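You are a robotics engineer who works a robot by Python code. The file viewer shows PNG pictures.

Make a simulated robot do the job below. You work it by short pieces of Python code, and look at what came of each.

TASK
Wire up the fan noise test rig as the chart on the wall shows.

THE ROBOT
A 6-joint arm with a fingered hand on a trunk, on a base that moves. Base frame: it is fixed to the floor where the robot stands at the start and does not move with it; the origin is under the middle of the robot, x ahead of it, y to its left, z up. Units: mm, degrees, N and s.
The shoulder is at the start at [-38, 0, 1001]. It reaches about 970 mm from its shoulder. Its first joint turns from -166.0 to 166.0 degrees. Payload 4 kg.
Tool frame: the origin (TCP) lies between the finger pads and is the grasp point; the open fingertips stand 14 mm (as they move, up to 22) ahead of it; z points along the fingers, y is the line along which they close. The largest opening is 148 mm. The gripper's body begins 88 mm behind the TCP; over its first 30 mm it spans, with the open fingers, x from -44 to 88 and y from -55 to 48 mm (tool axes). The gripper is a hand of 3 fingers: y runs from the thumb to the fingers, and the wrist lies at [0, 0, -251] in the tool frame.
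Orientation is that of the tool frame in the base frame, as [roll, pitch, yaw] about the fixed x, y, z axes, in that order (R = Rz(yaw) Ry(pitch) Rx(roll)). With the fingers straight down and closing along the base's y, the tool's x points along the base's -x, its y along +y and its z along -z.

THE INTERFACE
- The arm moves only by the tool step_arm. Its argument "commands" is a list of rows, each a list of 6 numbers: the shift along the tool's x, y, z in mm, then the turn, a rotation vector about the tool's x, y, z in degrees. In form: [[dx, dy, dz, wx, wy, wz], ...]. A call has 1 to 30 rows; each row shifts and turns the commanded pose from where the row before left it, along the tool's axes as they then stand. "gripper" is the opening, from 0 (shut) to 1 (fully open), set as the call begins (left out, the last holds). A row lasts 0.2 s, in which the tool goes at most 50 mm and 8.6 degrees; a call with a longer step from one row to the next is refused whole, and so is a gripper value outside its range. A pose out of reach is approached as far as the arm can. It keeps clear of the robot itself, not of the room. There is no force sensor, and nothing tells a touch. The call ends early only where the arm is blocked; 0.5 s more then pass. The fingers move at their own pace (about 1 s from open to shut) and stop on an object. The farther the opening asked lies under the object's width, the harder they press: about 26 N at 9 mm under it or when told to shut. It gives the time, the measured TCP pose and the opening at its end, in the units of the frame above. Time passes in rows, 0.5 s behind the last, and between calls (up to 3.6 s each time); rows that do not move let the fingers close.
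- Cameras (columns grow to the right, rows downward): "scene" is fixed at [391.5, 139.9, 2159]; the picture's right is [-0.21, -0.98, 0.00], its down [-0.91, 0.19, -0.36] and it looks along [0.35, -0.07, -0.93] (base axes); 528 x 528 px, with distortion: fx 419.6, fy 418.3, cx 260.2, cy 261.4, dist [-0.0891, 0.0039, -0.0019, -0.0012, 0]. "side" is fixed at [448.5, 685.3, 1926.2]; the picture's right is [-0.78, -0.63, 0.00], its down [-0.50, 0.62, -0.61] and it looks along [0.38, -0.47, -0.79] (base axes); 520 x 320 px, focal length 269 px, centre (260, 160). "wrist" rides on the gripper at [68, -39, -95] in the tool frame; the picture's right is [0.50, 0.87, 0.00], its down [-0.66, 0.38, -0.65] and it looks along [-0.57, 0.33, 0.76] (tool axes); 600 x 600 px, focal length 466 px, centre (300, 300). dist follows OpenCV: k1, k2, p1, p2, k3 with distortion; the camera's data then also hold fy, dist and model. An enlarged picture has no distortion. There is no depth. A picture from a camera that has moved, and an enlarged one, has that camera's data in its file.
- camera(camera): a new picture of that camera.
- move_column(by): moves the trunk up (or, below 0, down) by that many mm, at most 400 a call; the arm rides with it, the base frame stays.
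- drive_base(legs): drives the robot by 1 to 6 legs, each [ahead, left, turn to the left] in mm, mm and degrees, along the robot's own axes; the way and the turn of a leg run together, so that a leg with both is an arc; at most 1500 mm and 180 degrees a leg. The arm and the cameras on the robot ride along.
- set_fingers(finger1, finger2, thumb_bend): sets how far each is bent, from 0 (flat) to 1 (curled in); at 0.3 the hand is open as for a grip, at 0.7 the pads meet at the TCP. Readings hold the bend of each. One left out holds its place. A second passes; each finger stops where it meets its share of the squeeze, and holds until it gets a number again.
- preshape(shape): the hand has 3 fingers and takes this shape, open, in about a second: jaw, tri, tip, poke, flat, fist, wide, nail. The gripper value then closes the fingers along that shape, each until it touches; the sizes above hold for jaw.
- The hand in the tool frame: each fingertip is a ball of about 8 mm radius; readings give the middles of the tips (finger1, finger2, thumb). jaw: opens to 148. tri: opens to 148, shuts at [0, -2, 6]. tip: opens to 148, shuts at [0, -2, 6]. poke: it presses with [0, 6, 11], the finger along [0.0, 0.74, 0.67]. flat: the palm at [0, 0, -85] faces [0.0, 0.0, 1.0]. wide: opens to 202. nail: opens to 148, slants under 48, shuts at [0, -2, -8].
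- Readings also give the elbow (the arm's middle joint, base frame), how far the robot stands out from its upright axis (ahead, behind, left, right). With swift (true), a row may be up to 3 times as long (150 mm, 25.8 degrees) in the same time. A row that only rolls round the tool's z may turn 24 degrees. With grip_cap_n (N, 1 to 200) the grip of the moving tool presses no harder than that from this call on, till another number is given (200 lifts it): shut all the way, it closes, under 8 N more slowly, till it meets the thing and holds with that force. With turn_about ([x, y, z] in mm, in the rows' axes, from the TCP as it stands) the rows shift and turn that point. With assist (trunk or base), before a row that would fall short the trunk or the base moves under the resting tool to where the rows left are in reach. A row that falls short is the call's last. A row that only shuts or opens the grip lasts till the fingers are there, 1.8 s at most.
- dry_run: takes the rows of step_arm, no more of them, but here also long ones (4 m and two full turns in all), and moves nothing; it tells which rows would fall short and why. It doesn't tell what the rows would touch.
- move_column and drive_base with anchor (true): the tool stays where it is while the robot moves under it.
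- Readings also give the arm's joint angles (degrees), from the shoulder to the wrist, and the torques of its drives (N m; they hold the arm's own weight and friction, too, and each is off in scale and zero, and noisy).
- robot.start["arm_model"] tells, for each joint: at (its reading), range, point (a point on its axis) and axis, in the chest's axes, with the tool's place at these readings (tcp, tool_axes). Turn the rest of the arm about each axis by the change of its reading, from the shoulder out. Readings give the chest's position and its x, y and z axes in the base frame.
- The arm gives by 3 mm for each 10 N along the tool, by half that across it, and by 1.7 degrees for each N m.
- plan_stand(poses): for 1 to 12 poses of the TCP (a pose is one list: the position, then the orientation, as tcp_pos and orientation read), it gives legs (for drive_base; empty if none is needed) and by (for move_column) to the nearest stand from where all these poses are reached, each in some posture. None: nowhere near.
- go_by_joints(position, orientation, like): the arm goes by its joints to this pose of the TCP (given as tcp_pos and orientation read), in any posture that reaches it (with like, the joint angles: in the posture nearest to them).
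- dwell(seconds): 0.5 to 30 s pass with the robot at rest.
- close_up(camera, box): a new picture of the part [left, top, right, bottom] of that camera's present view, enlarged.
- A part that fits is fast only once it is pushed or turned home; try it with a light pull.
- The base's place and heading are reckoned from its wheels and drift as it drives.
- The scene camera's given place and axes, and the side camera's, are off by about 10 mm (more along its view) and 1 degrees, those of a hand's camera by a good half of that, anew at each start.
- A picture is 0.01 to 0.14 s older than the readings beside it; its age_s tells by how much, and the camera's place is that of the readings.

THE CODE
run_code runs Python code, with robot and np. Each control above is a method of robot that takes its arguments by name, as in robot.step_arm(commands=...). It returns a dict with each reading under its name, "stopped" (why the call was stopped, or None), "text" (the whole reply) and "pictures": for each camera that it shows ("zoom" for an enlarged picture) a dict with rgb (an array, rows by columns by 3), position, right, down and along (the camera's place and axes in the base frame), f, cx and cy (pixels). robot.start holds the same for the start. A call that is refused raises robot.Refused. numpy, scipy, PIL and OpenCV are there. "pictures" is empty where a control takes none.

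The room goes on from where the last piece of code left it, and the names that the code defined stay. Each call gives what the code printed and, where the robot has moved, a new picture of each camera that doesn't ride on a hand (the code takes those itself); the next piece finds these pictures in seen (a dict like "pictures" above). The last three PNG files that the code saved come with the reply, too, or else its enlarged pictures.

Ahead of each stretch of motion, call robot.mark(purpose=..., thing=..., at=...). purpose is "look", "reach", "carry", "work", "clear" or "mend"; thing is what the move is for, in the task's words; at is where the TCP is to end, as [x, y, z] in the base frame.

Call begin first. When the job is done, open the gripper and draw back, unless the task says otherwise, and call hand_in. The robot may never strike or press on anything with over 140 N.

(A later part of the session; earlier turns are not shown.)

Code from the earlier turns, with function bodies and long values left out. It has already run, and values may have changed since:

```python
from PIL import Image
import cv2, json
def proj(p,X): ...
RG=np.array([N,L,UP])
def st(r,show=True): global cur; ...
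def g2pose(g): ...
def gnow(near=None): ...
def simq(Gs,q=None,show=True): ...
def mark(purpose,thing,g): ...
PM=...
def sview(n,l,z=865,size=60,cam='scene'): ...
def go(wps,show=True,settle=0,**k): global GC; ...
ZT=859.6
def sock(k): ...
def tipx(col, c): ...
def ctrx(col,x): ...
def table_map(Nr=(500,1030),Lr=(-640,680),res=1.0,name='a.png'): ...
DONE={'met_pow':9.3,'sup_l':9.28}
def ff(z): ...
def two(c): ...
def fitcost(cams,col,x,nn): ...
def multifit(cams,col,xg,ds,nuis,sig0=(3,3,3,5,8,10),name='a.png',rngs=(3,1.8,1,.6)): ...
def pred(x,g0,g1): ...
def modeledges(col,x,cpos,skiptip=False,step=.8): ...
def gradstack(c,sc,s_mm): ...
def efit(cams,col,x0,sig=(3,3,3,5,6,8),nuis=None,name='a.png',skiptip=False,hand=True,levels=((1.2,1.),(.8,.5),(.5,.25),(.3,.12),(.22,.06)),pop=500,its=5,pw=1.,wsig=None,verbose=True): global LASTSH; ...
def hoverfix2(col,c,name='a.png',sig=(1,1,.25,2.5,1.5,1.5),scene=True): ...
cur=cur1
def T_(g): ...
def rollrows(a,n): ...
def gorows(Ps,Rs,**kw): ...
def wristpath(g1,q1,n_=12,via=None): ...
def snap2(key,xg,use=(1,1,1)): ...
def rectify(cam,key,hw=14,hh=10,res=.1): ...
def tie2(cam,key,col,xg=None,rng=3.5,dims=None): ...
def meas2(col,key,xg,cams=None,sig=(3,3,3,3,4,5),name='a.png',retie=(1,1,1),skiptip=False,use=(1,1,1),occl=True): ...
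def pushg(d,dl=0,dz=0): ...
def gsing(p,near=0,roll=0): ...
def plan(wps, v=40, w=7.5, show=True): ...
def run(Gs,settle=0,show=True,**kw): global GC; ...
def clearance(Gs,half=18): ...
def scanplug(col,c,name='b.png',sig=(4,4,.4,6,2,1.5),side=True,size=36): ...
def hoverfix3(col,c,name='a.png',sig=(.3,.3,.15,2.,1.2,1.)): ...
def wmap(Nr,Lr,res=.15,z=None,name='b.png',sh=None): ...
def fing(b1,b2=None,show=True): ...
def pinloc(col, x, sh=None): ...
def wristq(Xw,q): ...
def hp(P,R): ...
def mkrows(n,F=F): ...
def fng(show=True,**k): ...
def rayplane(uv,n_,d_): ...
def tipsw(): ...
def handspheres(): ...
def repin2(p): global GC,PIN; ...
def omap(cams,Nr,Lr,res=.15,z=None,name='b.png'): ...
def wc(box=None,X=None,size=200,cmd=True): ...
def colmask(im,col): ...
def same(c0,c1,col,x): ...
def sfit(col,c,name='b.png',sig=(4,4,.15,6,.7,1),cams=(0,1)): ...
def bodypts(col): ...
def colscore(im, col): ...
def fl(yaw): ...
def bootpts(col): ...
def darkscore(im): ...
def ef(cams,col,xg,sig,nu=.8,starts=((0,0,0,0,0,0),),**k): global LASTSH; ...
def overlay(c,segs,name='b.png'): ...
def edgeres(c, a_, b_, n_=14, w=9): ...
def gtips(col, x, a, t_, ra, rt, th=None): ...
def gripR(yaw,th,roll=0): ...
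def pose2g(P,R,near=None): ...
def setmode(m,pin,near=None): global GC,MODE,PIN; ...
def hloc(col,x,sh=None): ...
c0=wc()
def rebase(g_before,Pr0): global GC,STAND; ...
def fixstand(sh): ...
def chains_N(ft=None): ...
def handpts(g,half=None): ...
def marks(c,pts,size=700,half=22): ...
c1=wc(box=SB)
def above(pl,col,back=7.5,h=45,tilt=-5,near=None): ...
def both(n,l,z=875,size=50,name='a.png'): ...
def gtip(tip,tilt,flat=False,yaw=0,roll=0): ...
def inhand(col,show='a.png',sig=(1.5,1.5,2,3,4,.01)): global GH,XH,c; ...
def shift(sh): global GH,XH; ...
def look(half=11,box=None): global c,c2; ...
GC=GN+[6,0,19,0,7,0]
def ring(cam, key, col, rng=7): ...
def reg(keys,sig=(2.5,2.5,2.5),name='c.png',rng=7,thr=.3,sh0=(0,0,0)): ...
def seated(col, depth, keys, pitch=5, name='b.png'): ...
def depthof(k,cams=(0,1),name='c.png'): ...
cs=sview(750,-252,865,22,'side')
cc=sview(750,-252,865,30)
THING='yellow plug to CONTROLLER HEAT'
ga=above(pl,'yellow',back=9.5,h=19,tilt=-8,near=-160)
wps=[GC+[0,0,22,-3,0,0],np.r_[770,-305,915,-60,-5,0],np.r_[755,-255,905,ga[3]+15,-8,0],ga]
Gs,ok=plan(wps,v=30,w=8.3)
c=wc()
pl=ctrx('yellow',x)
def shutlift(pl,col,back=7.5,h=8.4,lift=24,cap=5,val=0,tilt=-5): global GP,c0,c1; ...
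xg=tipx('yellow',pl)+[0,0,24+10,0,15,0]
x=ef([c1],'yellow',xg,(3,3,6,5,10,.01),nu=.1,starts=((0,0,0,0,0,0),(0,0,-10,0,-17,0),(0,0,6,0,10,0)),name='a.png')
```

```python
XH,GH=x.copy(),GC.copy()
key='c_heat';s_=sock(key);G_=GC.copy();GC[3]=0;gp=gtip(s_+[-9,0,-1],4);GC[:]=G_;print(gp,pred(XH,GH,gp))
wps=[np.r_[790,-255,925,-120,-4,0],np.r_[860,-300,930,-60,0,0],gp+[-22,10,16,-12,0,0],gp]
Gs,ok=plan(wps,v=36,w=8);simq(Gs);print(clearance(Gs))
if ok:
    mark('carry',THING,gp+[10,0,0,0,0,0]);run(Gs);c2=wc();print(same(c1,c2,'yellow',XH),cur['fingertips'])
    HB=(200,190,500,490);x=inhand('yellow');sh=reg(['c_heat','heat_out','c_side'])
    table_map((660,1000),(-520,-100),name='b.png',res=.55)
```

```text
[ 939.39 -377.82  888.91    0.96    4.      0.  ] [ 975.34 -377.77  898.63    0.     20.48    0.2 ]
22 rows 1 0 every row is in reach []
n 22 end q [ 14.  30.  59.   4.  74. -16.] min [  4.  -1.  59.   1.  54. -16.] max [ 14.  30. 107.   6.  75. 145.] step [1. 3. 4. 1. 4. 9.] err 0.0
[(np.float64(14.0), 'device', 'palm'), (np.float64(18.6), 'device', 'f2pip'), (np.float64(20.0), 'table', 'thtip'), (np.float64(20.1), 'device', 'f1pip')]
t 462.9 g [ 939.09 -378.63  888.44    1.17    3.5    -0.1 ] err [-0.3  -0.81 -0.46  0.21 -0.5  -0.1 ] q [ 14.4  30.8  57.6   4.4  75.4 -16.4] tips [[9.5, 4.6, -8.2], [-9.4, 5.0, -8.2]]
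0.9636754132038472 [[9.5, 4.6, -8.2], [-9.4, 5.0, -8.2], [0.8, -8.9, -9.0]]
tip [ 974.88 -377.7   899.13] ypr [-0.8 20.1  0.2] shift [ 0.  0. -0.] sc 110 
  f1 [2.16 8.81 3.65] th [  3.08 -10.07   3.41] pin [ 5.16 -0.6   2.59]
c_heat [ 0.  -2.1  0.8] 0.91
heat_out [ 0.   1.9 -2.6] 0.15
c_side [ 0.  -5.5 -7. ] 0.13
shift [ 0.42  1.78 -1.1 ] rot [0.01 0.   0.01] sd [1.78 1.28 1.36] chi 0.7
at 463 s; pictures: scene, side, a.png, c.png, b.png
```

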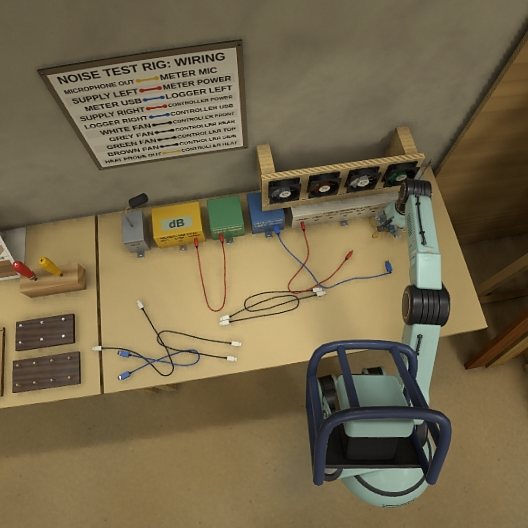

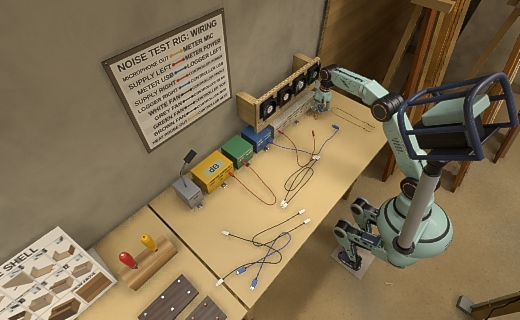

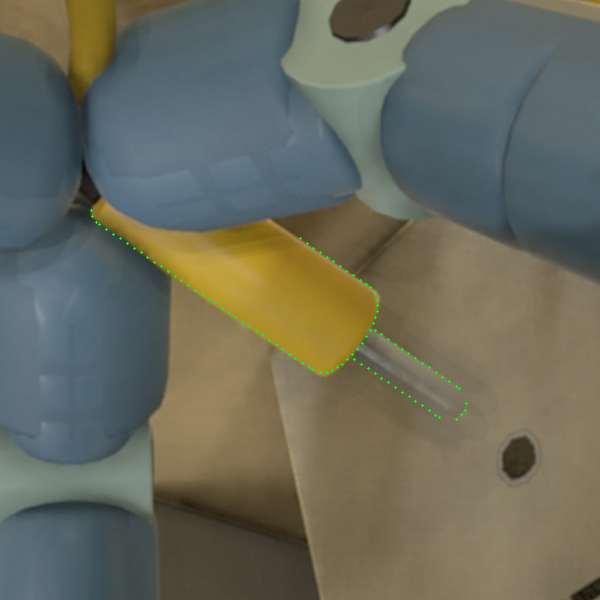

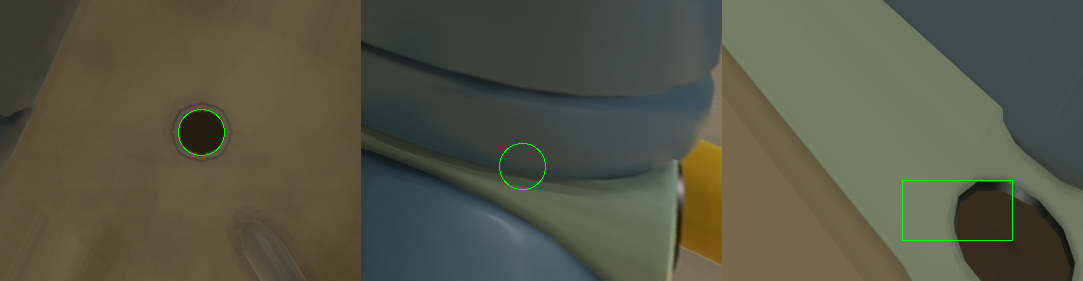

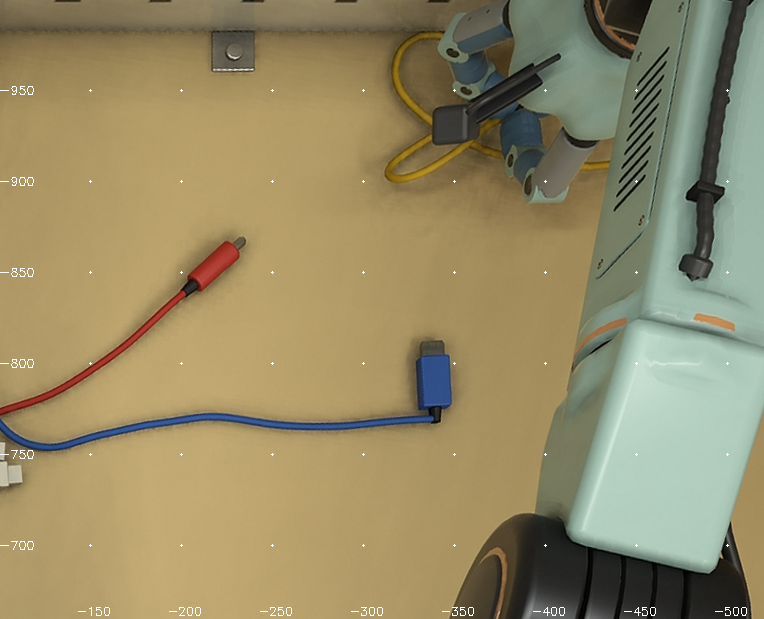

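```python
BIAS=np.array([-.1,-2,.2])
def rd(): return (gnow(GC[3])-GC)[:3]-BIAS
sh=reg(['c_heat'],sig=(1.2,1.2,1.2),sh0=rd());shift(sh)
g=gtip(s_+[-1.2,0,-0.4],3.5,yaw=-.5);print(g,pred(XH,GH,g),[e for e in clearance([g+[3,0,1.5,0,0,0]]) if e[2]!='palm'][:2])
go([g],cmd=True,v=5,w=3)
look(half=9);d,sc_,v=ring(c,key,'yellow');print(d,sc_)
```

```text
c_heat [ 0.  -2.1  0.8] 0.91
shift [ 0.14  1.94 -0.91] rot [ 0.02 -0.    0.02] sd [0.9  0.7  0.73] chi 0.5
[ 947.56 -378.07  889.32    1.25    3.5     0.  ] [ 983.14 -377.77  899.23   -0.5    19.6     0.18] [(np.float64(6.9), 'device', 'f2pip'), (np.float64(8.8), 'device', 'f1pip')]
t 463.7 g [ 948.4  -381.08  890.18    1.17    3.      0.2 ] err [ 0.84 -3.01  0.87 -0.08 -0.5   0.2 ] q [ 14.5  33.1  53.    4.3  78.2 -16.1] tips [[9.5, 4.6, -8.2], [-9.4, 5.0, -8.2]]
[[9.5, 4.6, -8.2], [-9.4, 5.0, -8.2], [0.8, -8.9, -9.0]]
[ 0.   0.4 -0.8] 0.7102242749400234
at 464 s; pictures: scene, side, c.png, a.png
```

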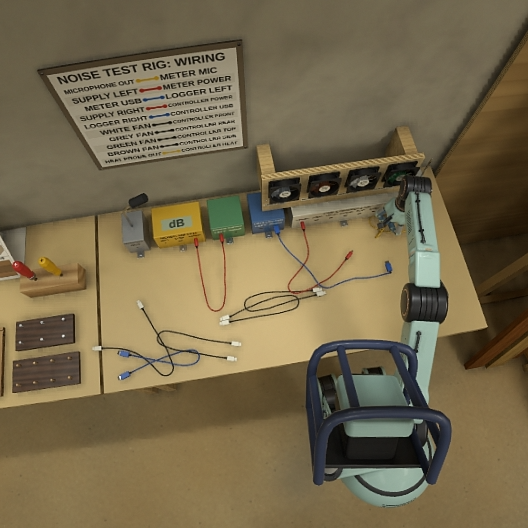

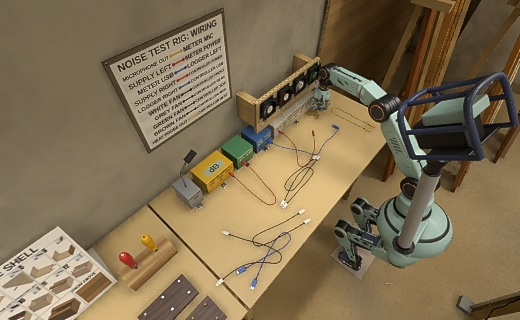

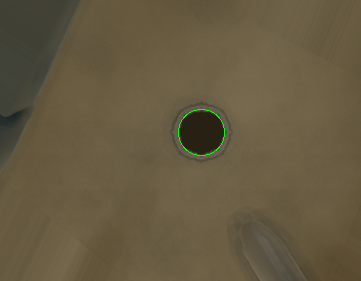

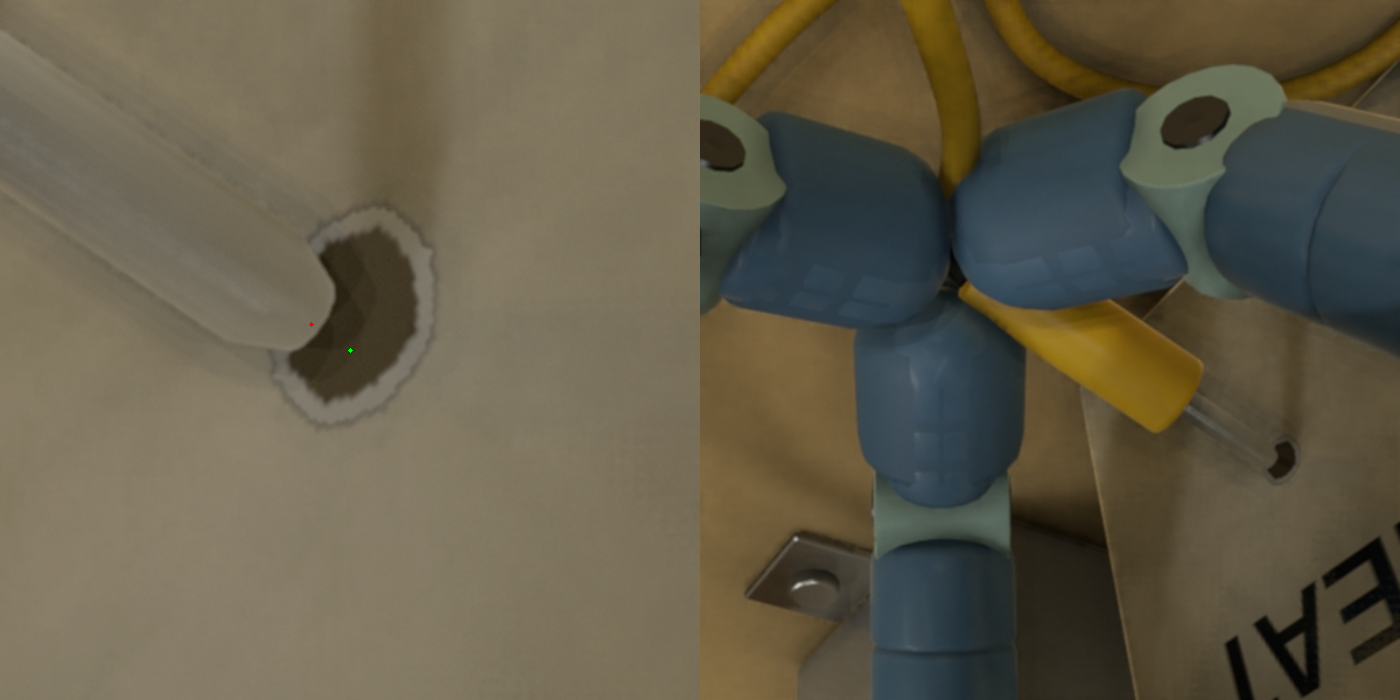

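```python
shift(np.array([-1.5,.7,1.55]))
go([GC+[2.2,-.7,-1.5,0,0,0]],cmd=True,v=4)
look(half=9);d,sc_,v=ring(c,key,'yellow');print(d,sc_)
```

```text
t 464.2 g [ 950.13 -381.49  888.58    1.17    3.      0.2 ] err [ 1.87 -3.42 -0.78 -0.08 -0.5   0.2 ] q [ 14.4  33.6  52.5   4.2  78.3 -16.1] tips [[9.5, 4.6, -8.2], [-9.4, 5.0, -8.2]]
[[9.5, 4.6, -8.2], [-9.4, 5.0, -8.2], [0.8, -8.9, -9.0]]
[ 0.  -0.4  0.4] 0.6951176269298315
at 464 s; pictures: scene, side, a.png
```

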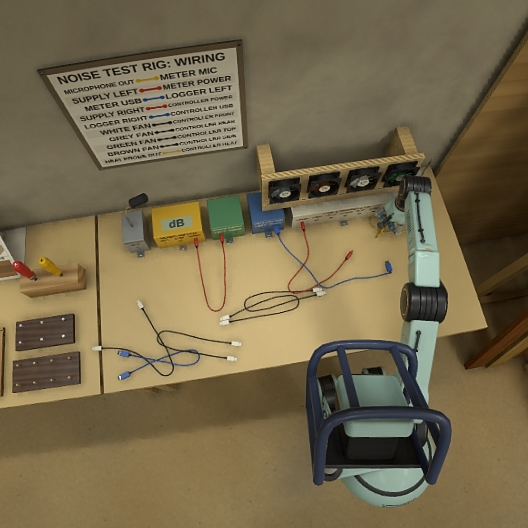

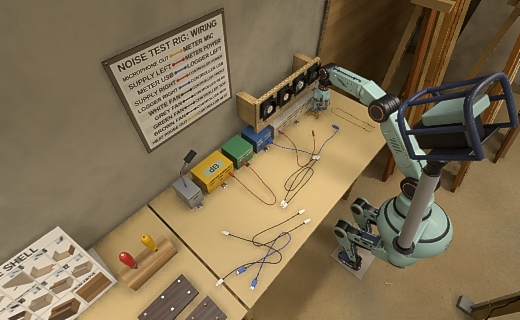

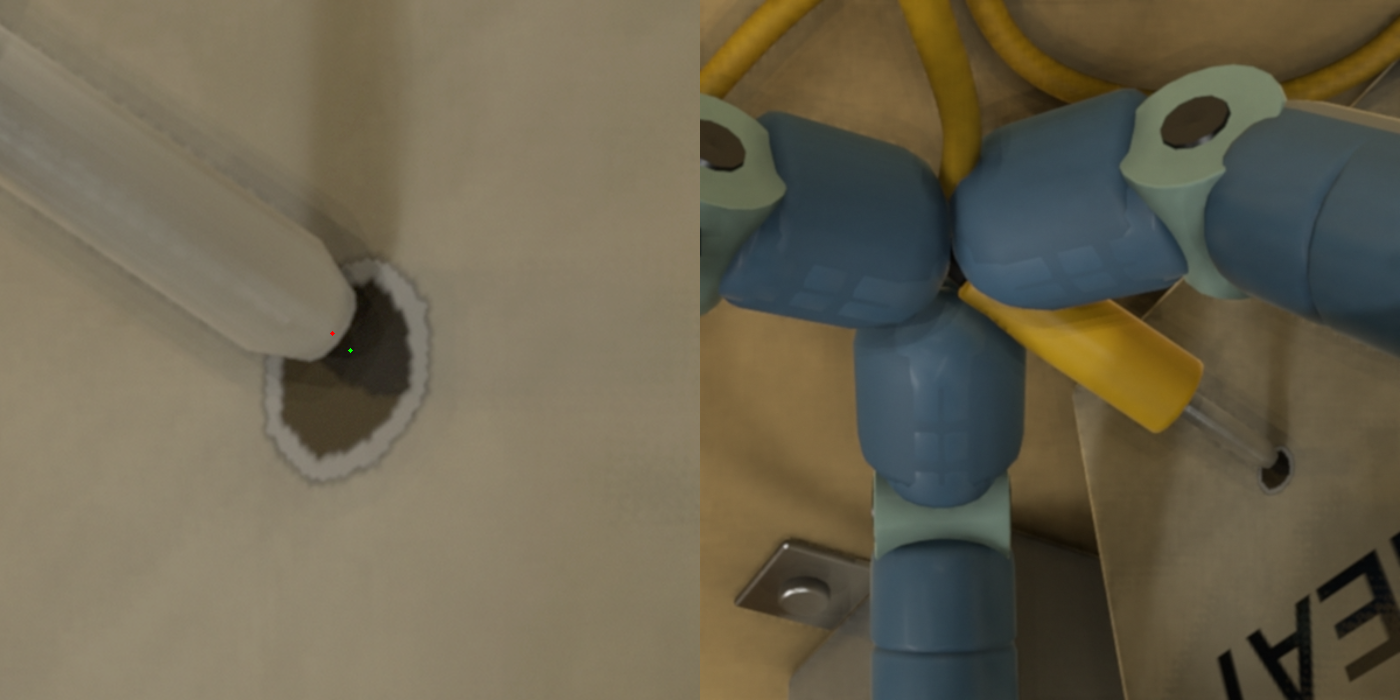

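```python
mark('work','yellow plug into CONTROLLER HEAT',GC+[18,0,14,0,0,0])
GN=GC.copy()
go([GN+[3.9,-.4,1.8,0,0,0]],cmd=True,v=3)
go([GN+[4.6,-.4,8.3,0,0.5,0]],cmd=True,v=3)
look(half=9)
```

```text
t 464.9 g [ 952.02 -383.19  889.68    1.17    3.      0.2 ] err [-0.14 -4.72 -1.48 -0.08 -0.5   0.2 ] q [ 14.4  34.4  50.8   4.2  79.2 -16. ] tips [[10.6, 2.7, -7.7], [-9.8, 4.9, -8.3]]
t 465.8 g [ 952.35 -383.04  895.33    1.17    3.4     0.  ] err [-0.5  -4.57 -2.33 -0.08 -0.6   0.  ] q [ 14.4  34.   50.7   4.2  79.2 -16. ] tips [[9.9, 1.4, -8.1], [-11.0, 4.5, -7.3]]
[[9.9, 1.4, -8.1], [-11.0, 4.5, -7.3], [-0.1, -9.8, -8.0]]
at 466 s; pictures: scene, side, a.png
```

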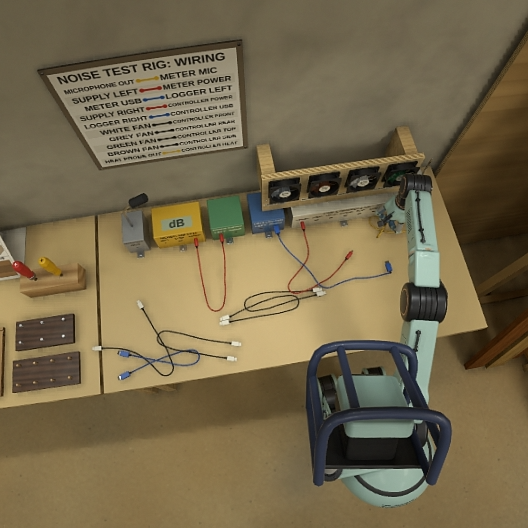

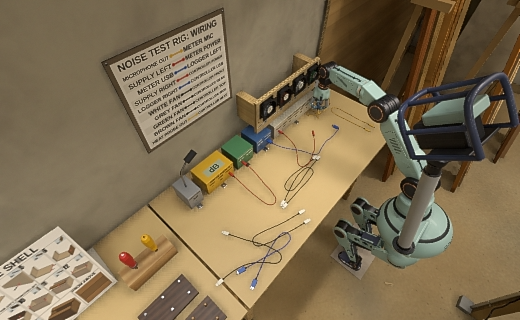

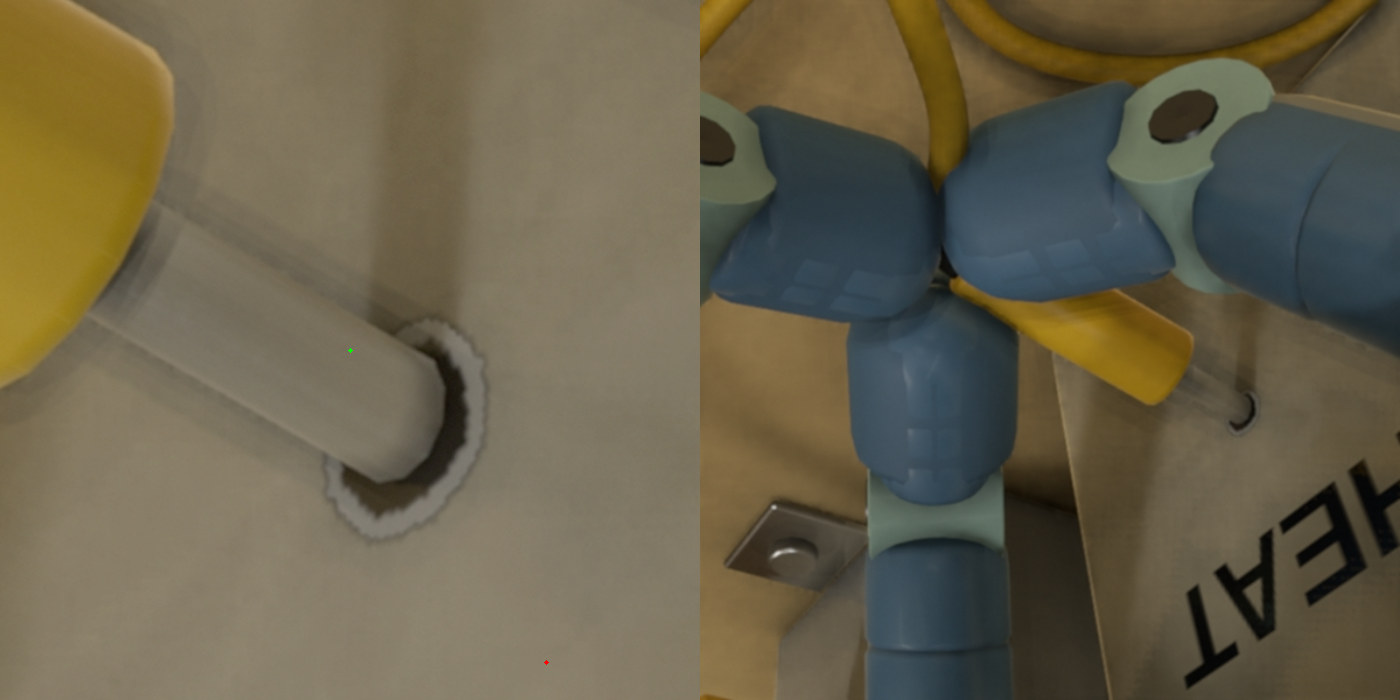

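```python
go([GN+[7.3,0,14.8,0,1.5,0],GN+[13,0,14.6,0,7,0]],cmd=True,v=3,w=3)
look(half=12);print([e for e in clearance([GC+[5,0,0,0,2,0]]) if e[2]!='palm'][:2])
```

```text
t 467.5 g [ 957.84 -382.31  904.26    1.07    9.8    -0.1 ] err [-3.42 -4.24  0.29 -0.18 -0.7  -0.1 ] q [ 15.   29.5  58.3   6.3  70.1 -17.3] tips [[9.9, 0.1, -8.3], [-11.5, 3.1, -7.6]]
[[9.9, 0.1, -8.3], [-11.5, 3.1, -7.6], [0.4, -12.3, -7.8]]
[(np.float64(-3.4), 'device', 'f2pip'), (np.float64(-0.5), 'device', 'f1pip')]
at 467 s; pictures: scene, side, a.png
```

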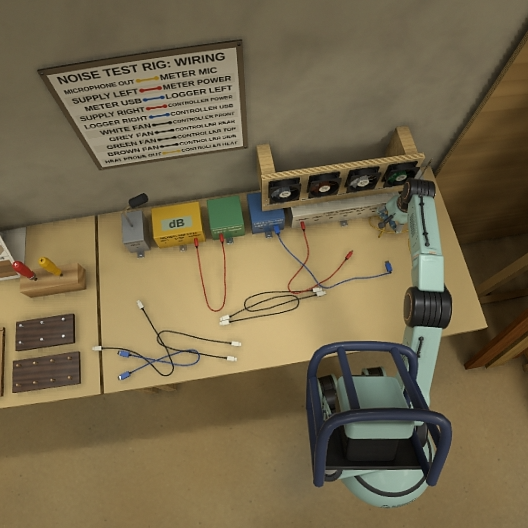

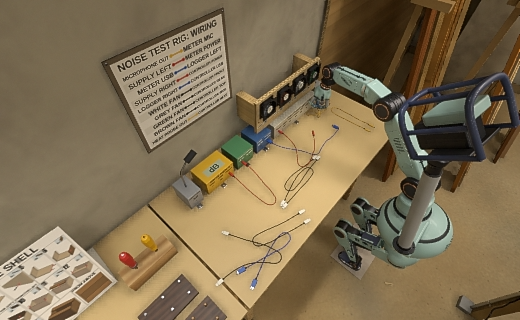

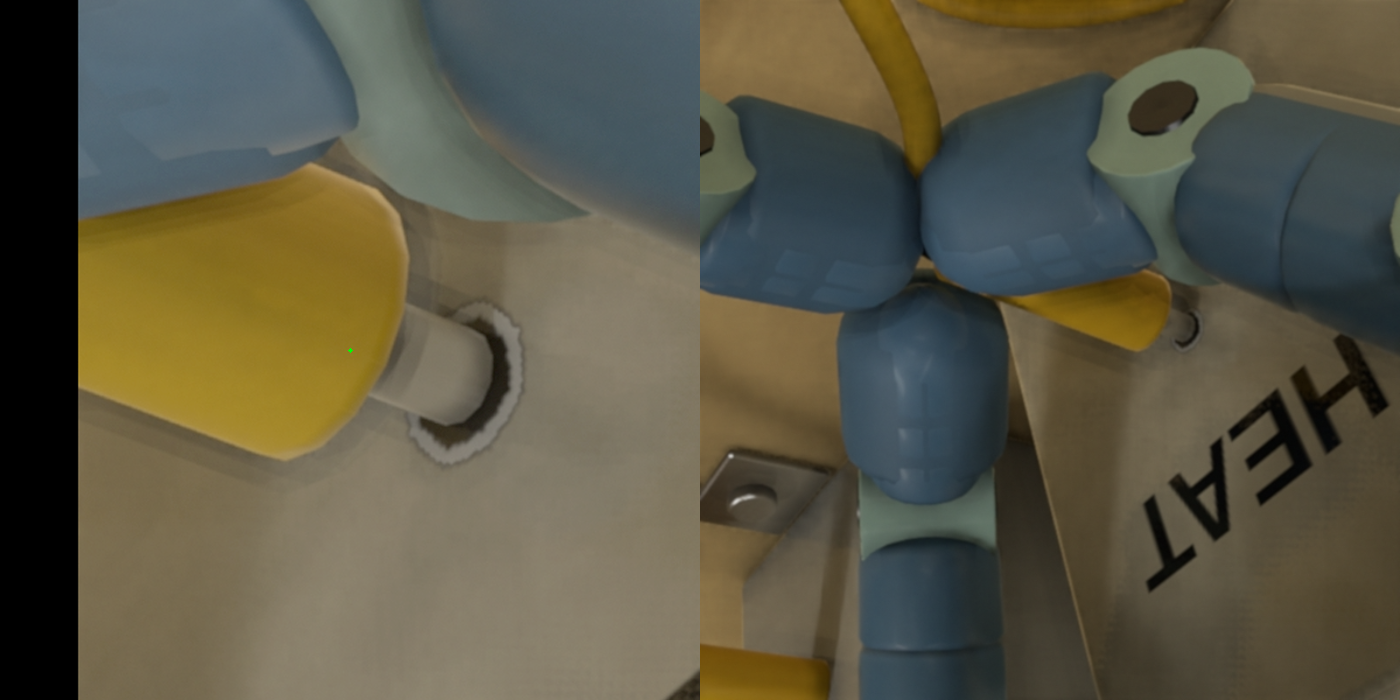

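```python
def seated(col,depth,keys,pitch=0,name='b.png',side=True):
    xg=np.r_[s_+[depth,0,0],0,pitch,0];sh=reg(keys,sig=(1.2,1.2,1.2),sh0=rd())
    G_=GC.copy();GC[:3]+=sh
    try:
        cams=[wc()]+([sview(s_[0]-12,s_[1],s_[2],20,'side')] if side else [])
        x=ef(cams,col,xg,(2.5,.3,.3,4,4,.01 if PM[col]['rnd'] else 2),nu=.3,skiptip=True,name=name)
        P,R=g2pose(GC);tp=(np.array(cur['fingertips'])@R.T+P)@RG.T+LASTSH;print('tips-socket',(tp-s_).tolist().__repr__()[:0],tp-s_);print([e for e in clearance([GC]) if e[2]!='palm'][:2])
    finally: GC[:]=G_
    print('depth',round(x[0]-s_[0],1),'off',x[1:3]-s_[1:]);return x
x=seated('yellow',8,['c_heat'],side=False)
```

```text
c_heat [0.  3.8 4.6] 0.54
shift [-3.71 -1.19 -1.17] rot [0.04 0.04 0.02] sd [0.85 0.68 0.79] chi 1.9
tip [ 992.33 -378.2   896.11] ypr [-0.7  -6.79 -0.  ] shift [-0.01  0.06  0.04] sc -124 
  f1 [-0.81  8.22  0.62] th [  2.98 -13.06   0.93] pin [ 6.67 -1.42  2.58]
tips-socket  [[-34.35   8.31   2.15]
 [-30.8  -13.02   2.01]
 [-46.24  -1.45  -0.6 ]]
[(np.float64(4.0), 'device', 'f2pip'), (np.float64(6.9), 'device', 'f1pip')]
depth 8.0 off [-0.43 -3.53]
at 467 s; pictures: c.png, b.png
```

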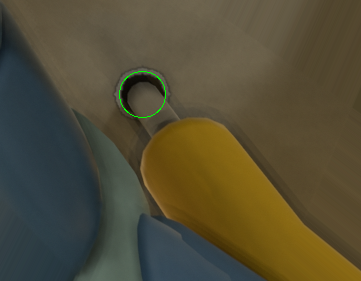

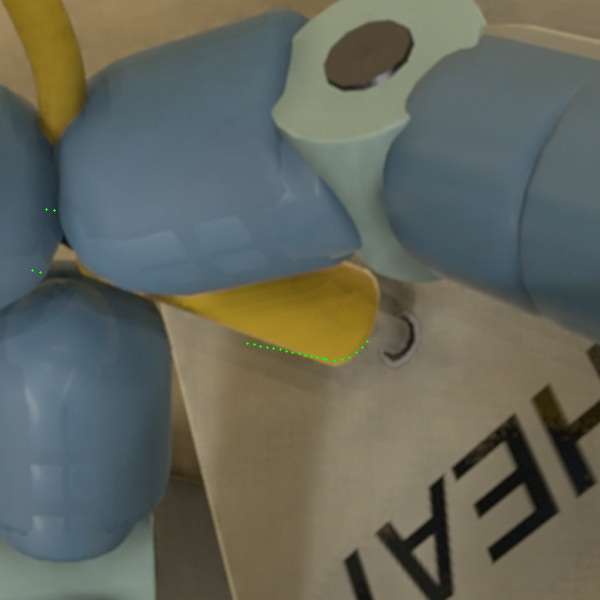

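```python
go([GC+[0.5,2.2,2,0,1,0],GC+[3.5,2.4,2,0,3.5,0]],cmd=True,v=3,w=3)
look(half=12)
```

```text
t 468.5 g [ 960.52 -380.97  908.6     1.37   13.2     0.2 ] err [-4.24 -5.29  2.64  0.12 -0.8   0.2 ] q [ 15.2  27.3  62.2   7.9  65.3 -18.5] tips [[4.7, 0.9, -11.1], [-8.9, 2.6, -10.0]]
[[4.7, 0.9, -11.1], [-8.9, 2.6, -10.0], [-0.4, -15.6, -6.4]]
at 469 s; pictures: scene, side, a.png
```

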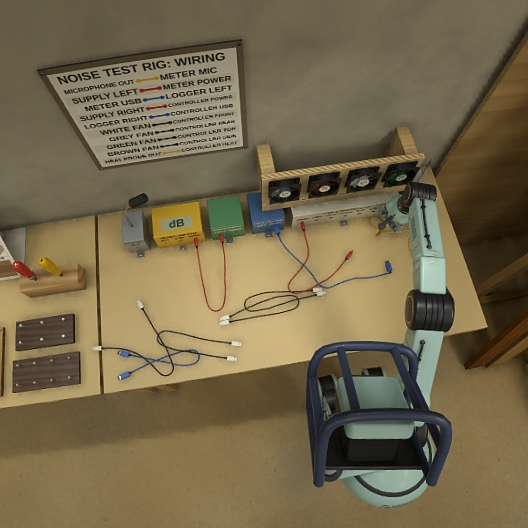

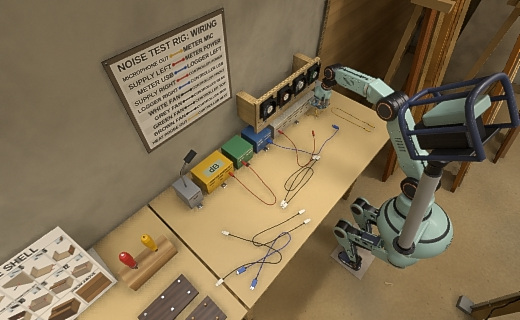

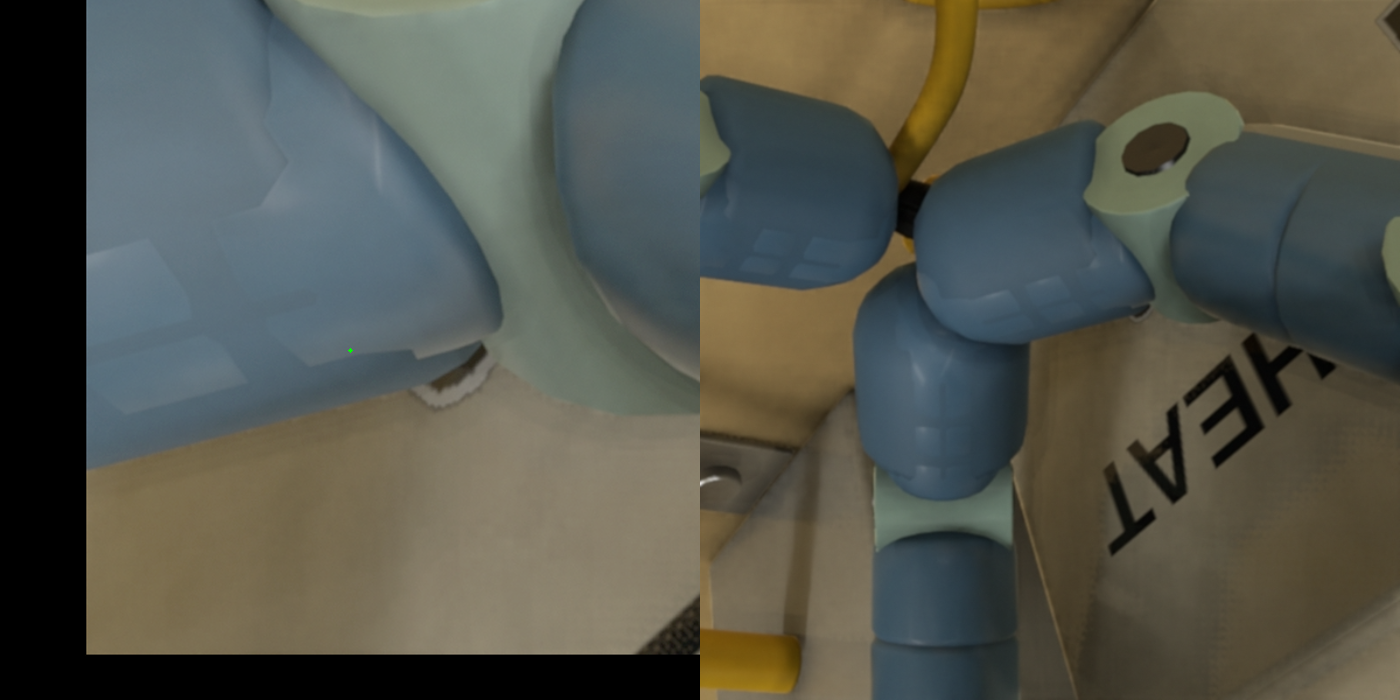

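```python
def tipsrel(sh):
    P,R=g2pose(GC);return (np.array(cur['fingertips'])@R.T+P)@RG.T+sh-s_
sh=reg(['c_heat','c_side'],sig=(1.2,1.2,1.2),sh0=rd(),thr=.15,rng=9);print(rd(),tipsrel(sh))
G_=GC.copy();GC[:3]+=sh;cam=wc(box=(220,200,400,380));GC[:]=G_
im=cam['rgb'].copy()
for dpt,cl in ((8,(255,0,0)),(11,(0,255,0)),(14,(0,200,255))):
    a_=np.linspace(0,2*np.pi,60)
    for n_,r_ in ((dpt-42,4.95),(dpt-50,2.5)):
        for uv in proj(cam,(s_+np.c_[np.full(60,n_),r_*np.cos(a_),r_*np.sin(a_)])@RG): cv2.circle(im,tuple(uv.round().astype(int).tolist()),0,cl,-1)
cs=sview(965,-378,899,20,'side')
Image.fromarray(np.hstack([im,cv2.resize(cs['rgb'],(975,600))])).save('a.png')
```

```text
c_heat [0.  4.9 2.5] 0.28
c_side [0.  2.  2.5] 0.75
shift [-4.91 -1.24  1.9 ] rot [0.04 0.03 0.03] sd [0.67 0.45 0.62] chi 4.0
[-4.14 -3.29  2.44] [[-31.75   5.4    9.64]
 [-29.54  -8.15   8.99]
 [-46.51  -0.02   1.09]]
at 472 s; pictures: c.png, a.png
```

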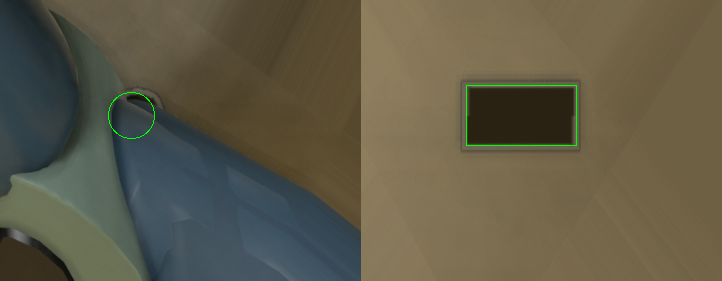

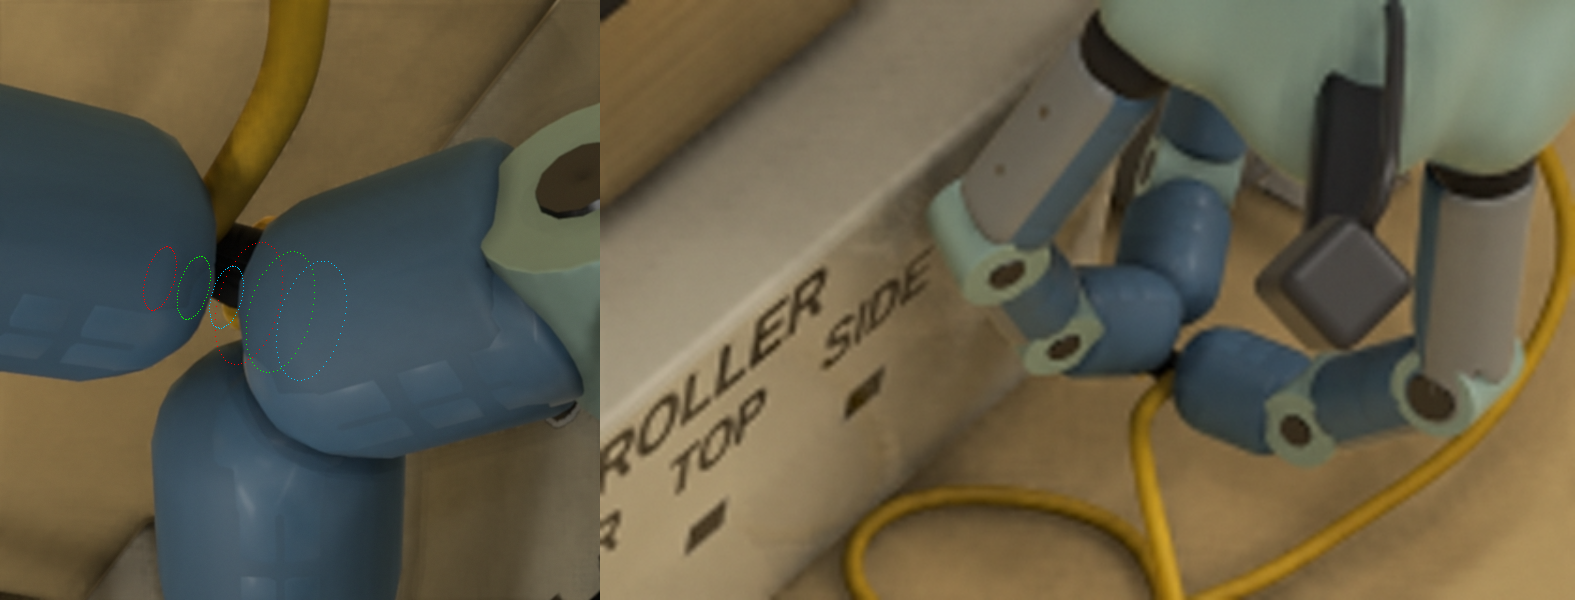

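```python
go([GC+[0,0.5,3,0,0,0]],cmd=True,v=3);print(cur['fingertips'])
go([GC+[3,0,-1,0,2,0]],cmd=True,v=1.5,gripper=0,grip_cap_n=20);print(cur['fingertips'])
sh=reg(['c_side'],sig=(1.2,1.2,1.2),sh0=rd(),rng=9);print(rd(),tipsrel(sh));look(half=12)
```

```text
t 474.5 g [ 961.67 -378.18  909.7     1.37   13.2     0.1 ] err [-3.09 -3.01  0.74  0.12 -0.8   0.1 ] q [ 15.1  27.3  61.9   7.8  65.6 -18.4] tips [[6.1, 2.1, -11.2], [-6.1, 2.8, -9.9]]
[[6.1, 2.1, -11.2], [-6.1, 2.8, -9.9], [0.7, -15.4, -5.8]]
t 475.6 g [ 959.83 -379.99  909.69    1.37   15.2     0.2 ] err [-7.93 -4.82  1.72  0.12 -0.8   0.2 ] q [ 15.3  25.9  64.9   8.6  62.2 -19.1] tips [[5.8, -1.9, -12.1], [-6.8, -1.3, -12.6]]
[[5.8, -1.9, -12.1], [-6.8, -1.3, -12.6], [0.7, -15.1, -6.2]]
c_side [0.  3.1 6.9] 0.51
shift [-8.55 -1.55  0.38] rot [0.03 0.04 0.03] sd [0.95 0.45 0.83] chi 2.4
[-7.83 -2.82  1.52] [[-35.42   6.63  10.06]
 [-34.71  -5.95  10.7 ]
 [-46.37   1.29   0.75]]
[[5.8, -1.9, -12.1], [-6.8, -1.3, -12.6], [0.7, -15.1, -6.2]]
at 476 s; pictures: scene, side, c.png, a.png
```

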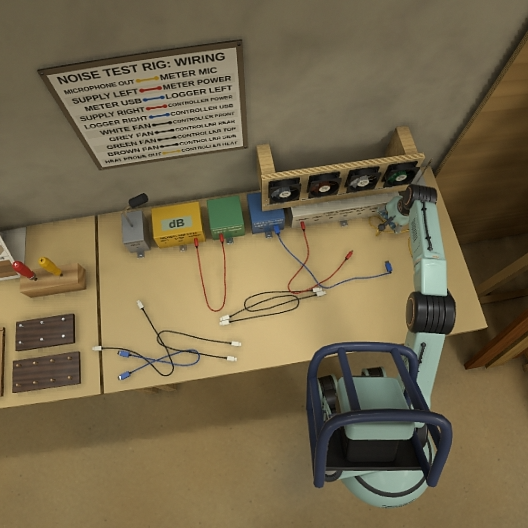

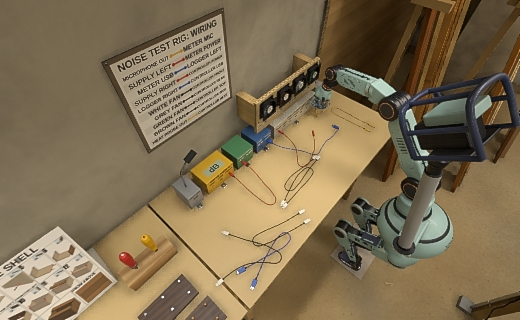

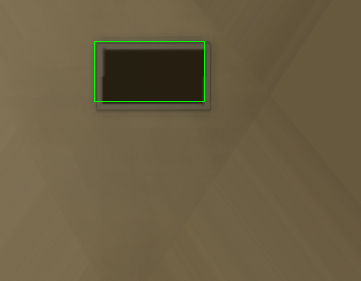

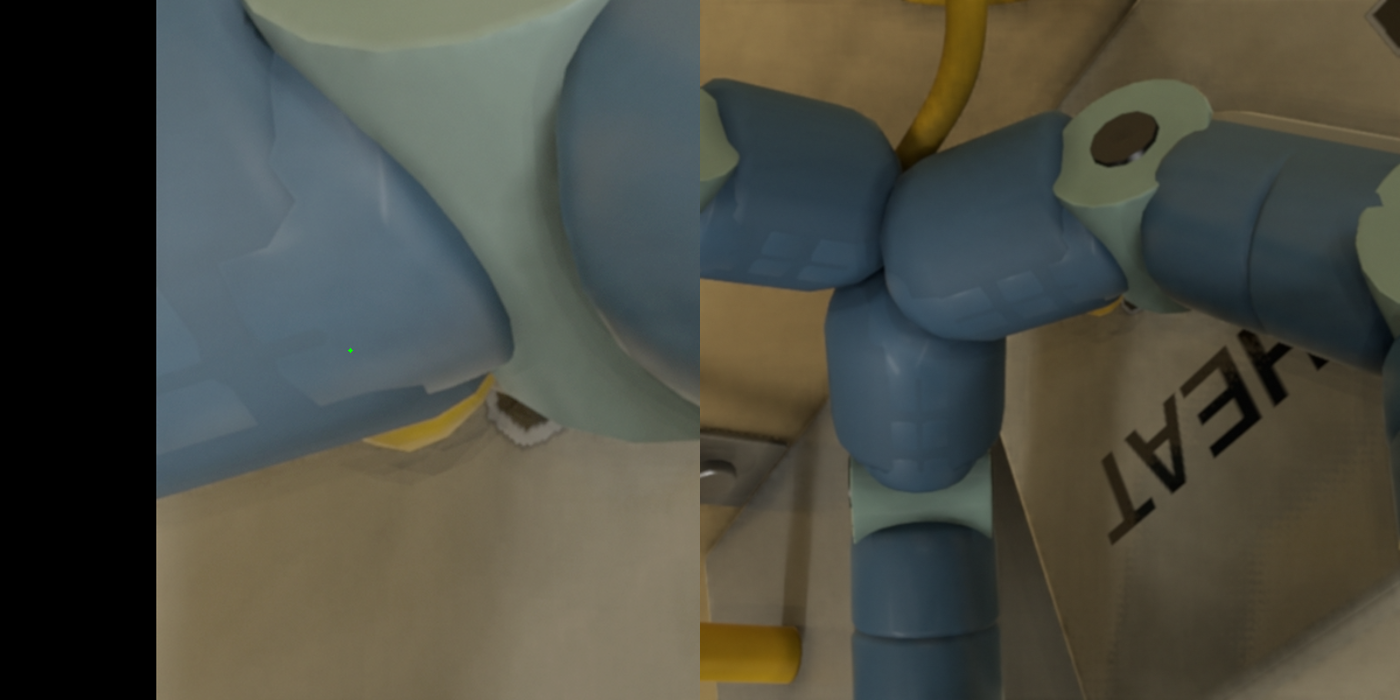

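```python
go([GC+[-3,-1.8,4,0,0,0]],cmd=True,v=2,gripper=0,grip_cap_n=8);print(cur['fingertips'])
sh=reg(['c_side'],sig=(1.2,1.2,1.2),sh0=rd(),rng=9);print(rd(),tipsrel(sh));look(half=12)
```

```text
t 476.7 g [ 962.67 -381.61  911.81    1.37   15.5     0.  ] err [-2.09 -4.63 -0.15  0.12 -0.5   0.  ] q [ 15.5  25.8  64.7   8.8  62.2 -19.4] tips [[5.7, 0.5, -10.9], [-5.9, 1.1, -10.9]]
[[5.7, 0.5, -10.9], [-5.9, 1.1, -10.9], [-0.4, -13.4, -5.6]]
c_side [0.  1.  3.2] 0.91
shift [-2.29 -0.68 -1.09] rot [0.04 0.02 0.05] sd [0.93 0.45 0.85] chi 3.0
[-1.99 -2.63 -0.35] [[-29.52   5.65  12.1 ]
 [-28.69  -5.93  12.26]
 [-41.28  -0.7    3.17]]
[[5.7, 0.5, -10.9], [-5.9, 1.1, -10.9], [-0.4, -13.4, -5.6]]
at 477 s; pictures: scene, side, c.png, a.png
```

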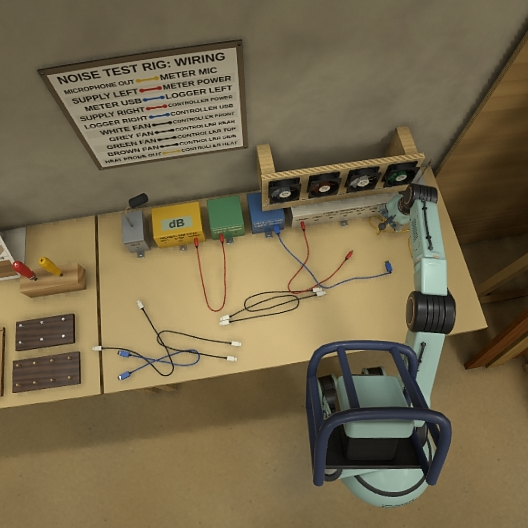

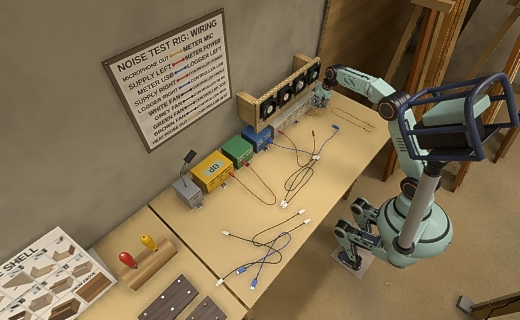

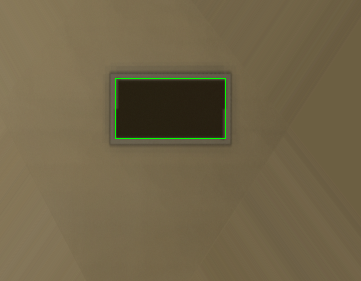

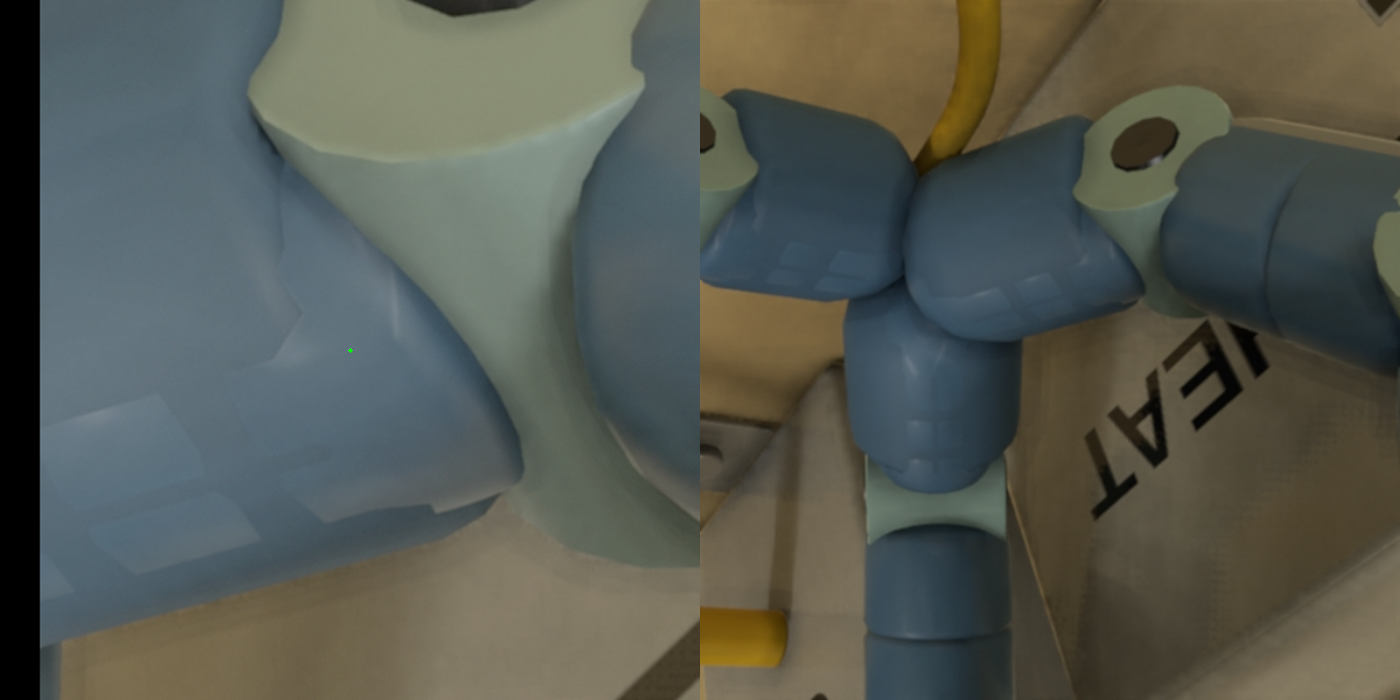

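```python
go([GC+[2.5,0,1,0,0,0]],cmd=True,v=2.5,gripper=0,grip_cap_n=18);print(tipsrel(rd()+[-.3,2,-.7]))
g=GC+[-45,4,24,0,-10,0]
mark('clear','yellow plug at CONTROLLER HEAT',g)
go([GC+[-10,0,7,0,0,0],g],cmd=True,v=16,gripper=0.22,grip_cap_n=6)
DONE['c_heat']=depthof('c_heat',cams=(1,),name='b.png')
Image.fromarray(cv2.resize(wc(box=(100,100,500,500))['rgb'],(800,800))).save('a.png')
```

```text
t 477.6 g [ 963.46 -380.99  912.      1.27   15.4     0.1 ] err [-3.8  -4.02 -0.96  0.02 -0.6   0.1 ] q [ 15.4  26.1  64.1   8.8  62.7 -19.3] tips [[5.7, 0.5, -10.9], [-5.9, 1.1, -10.9]]
[[-28.73   6.32  12.33]
 [-27.9   -5.27  12.49]
 [-39.16   0.19   4.52]]
t 479.3 g [ 923.42 -376.42  936.11    1.47    5.7    -0.1 ] err [ 1.16 -3.45 -0.86  0.22 -0.3  -0.1 ] q [ 15.1  25.2  60.    5.   76.6 -17.2] tips [[20.7, 11.6, -8.0], [-20.9, 12.6, -7.7]]
c_heat depth 14.7 of 14 off [ 0.19 -0.22] [ 0.42 -0.46 -0.  ]
at 479 s; pictures: scene, side, b.png, a.png
```

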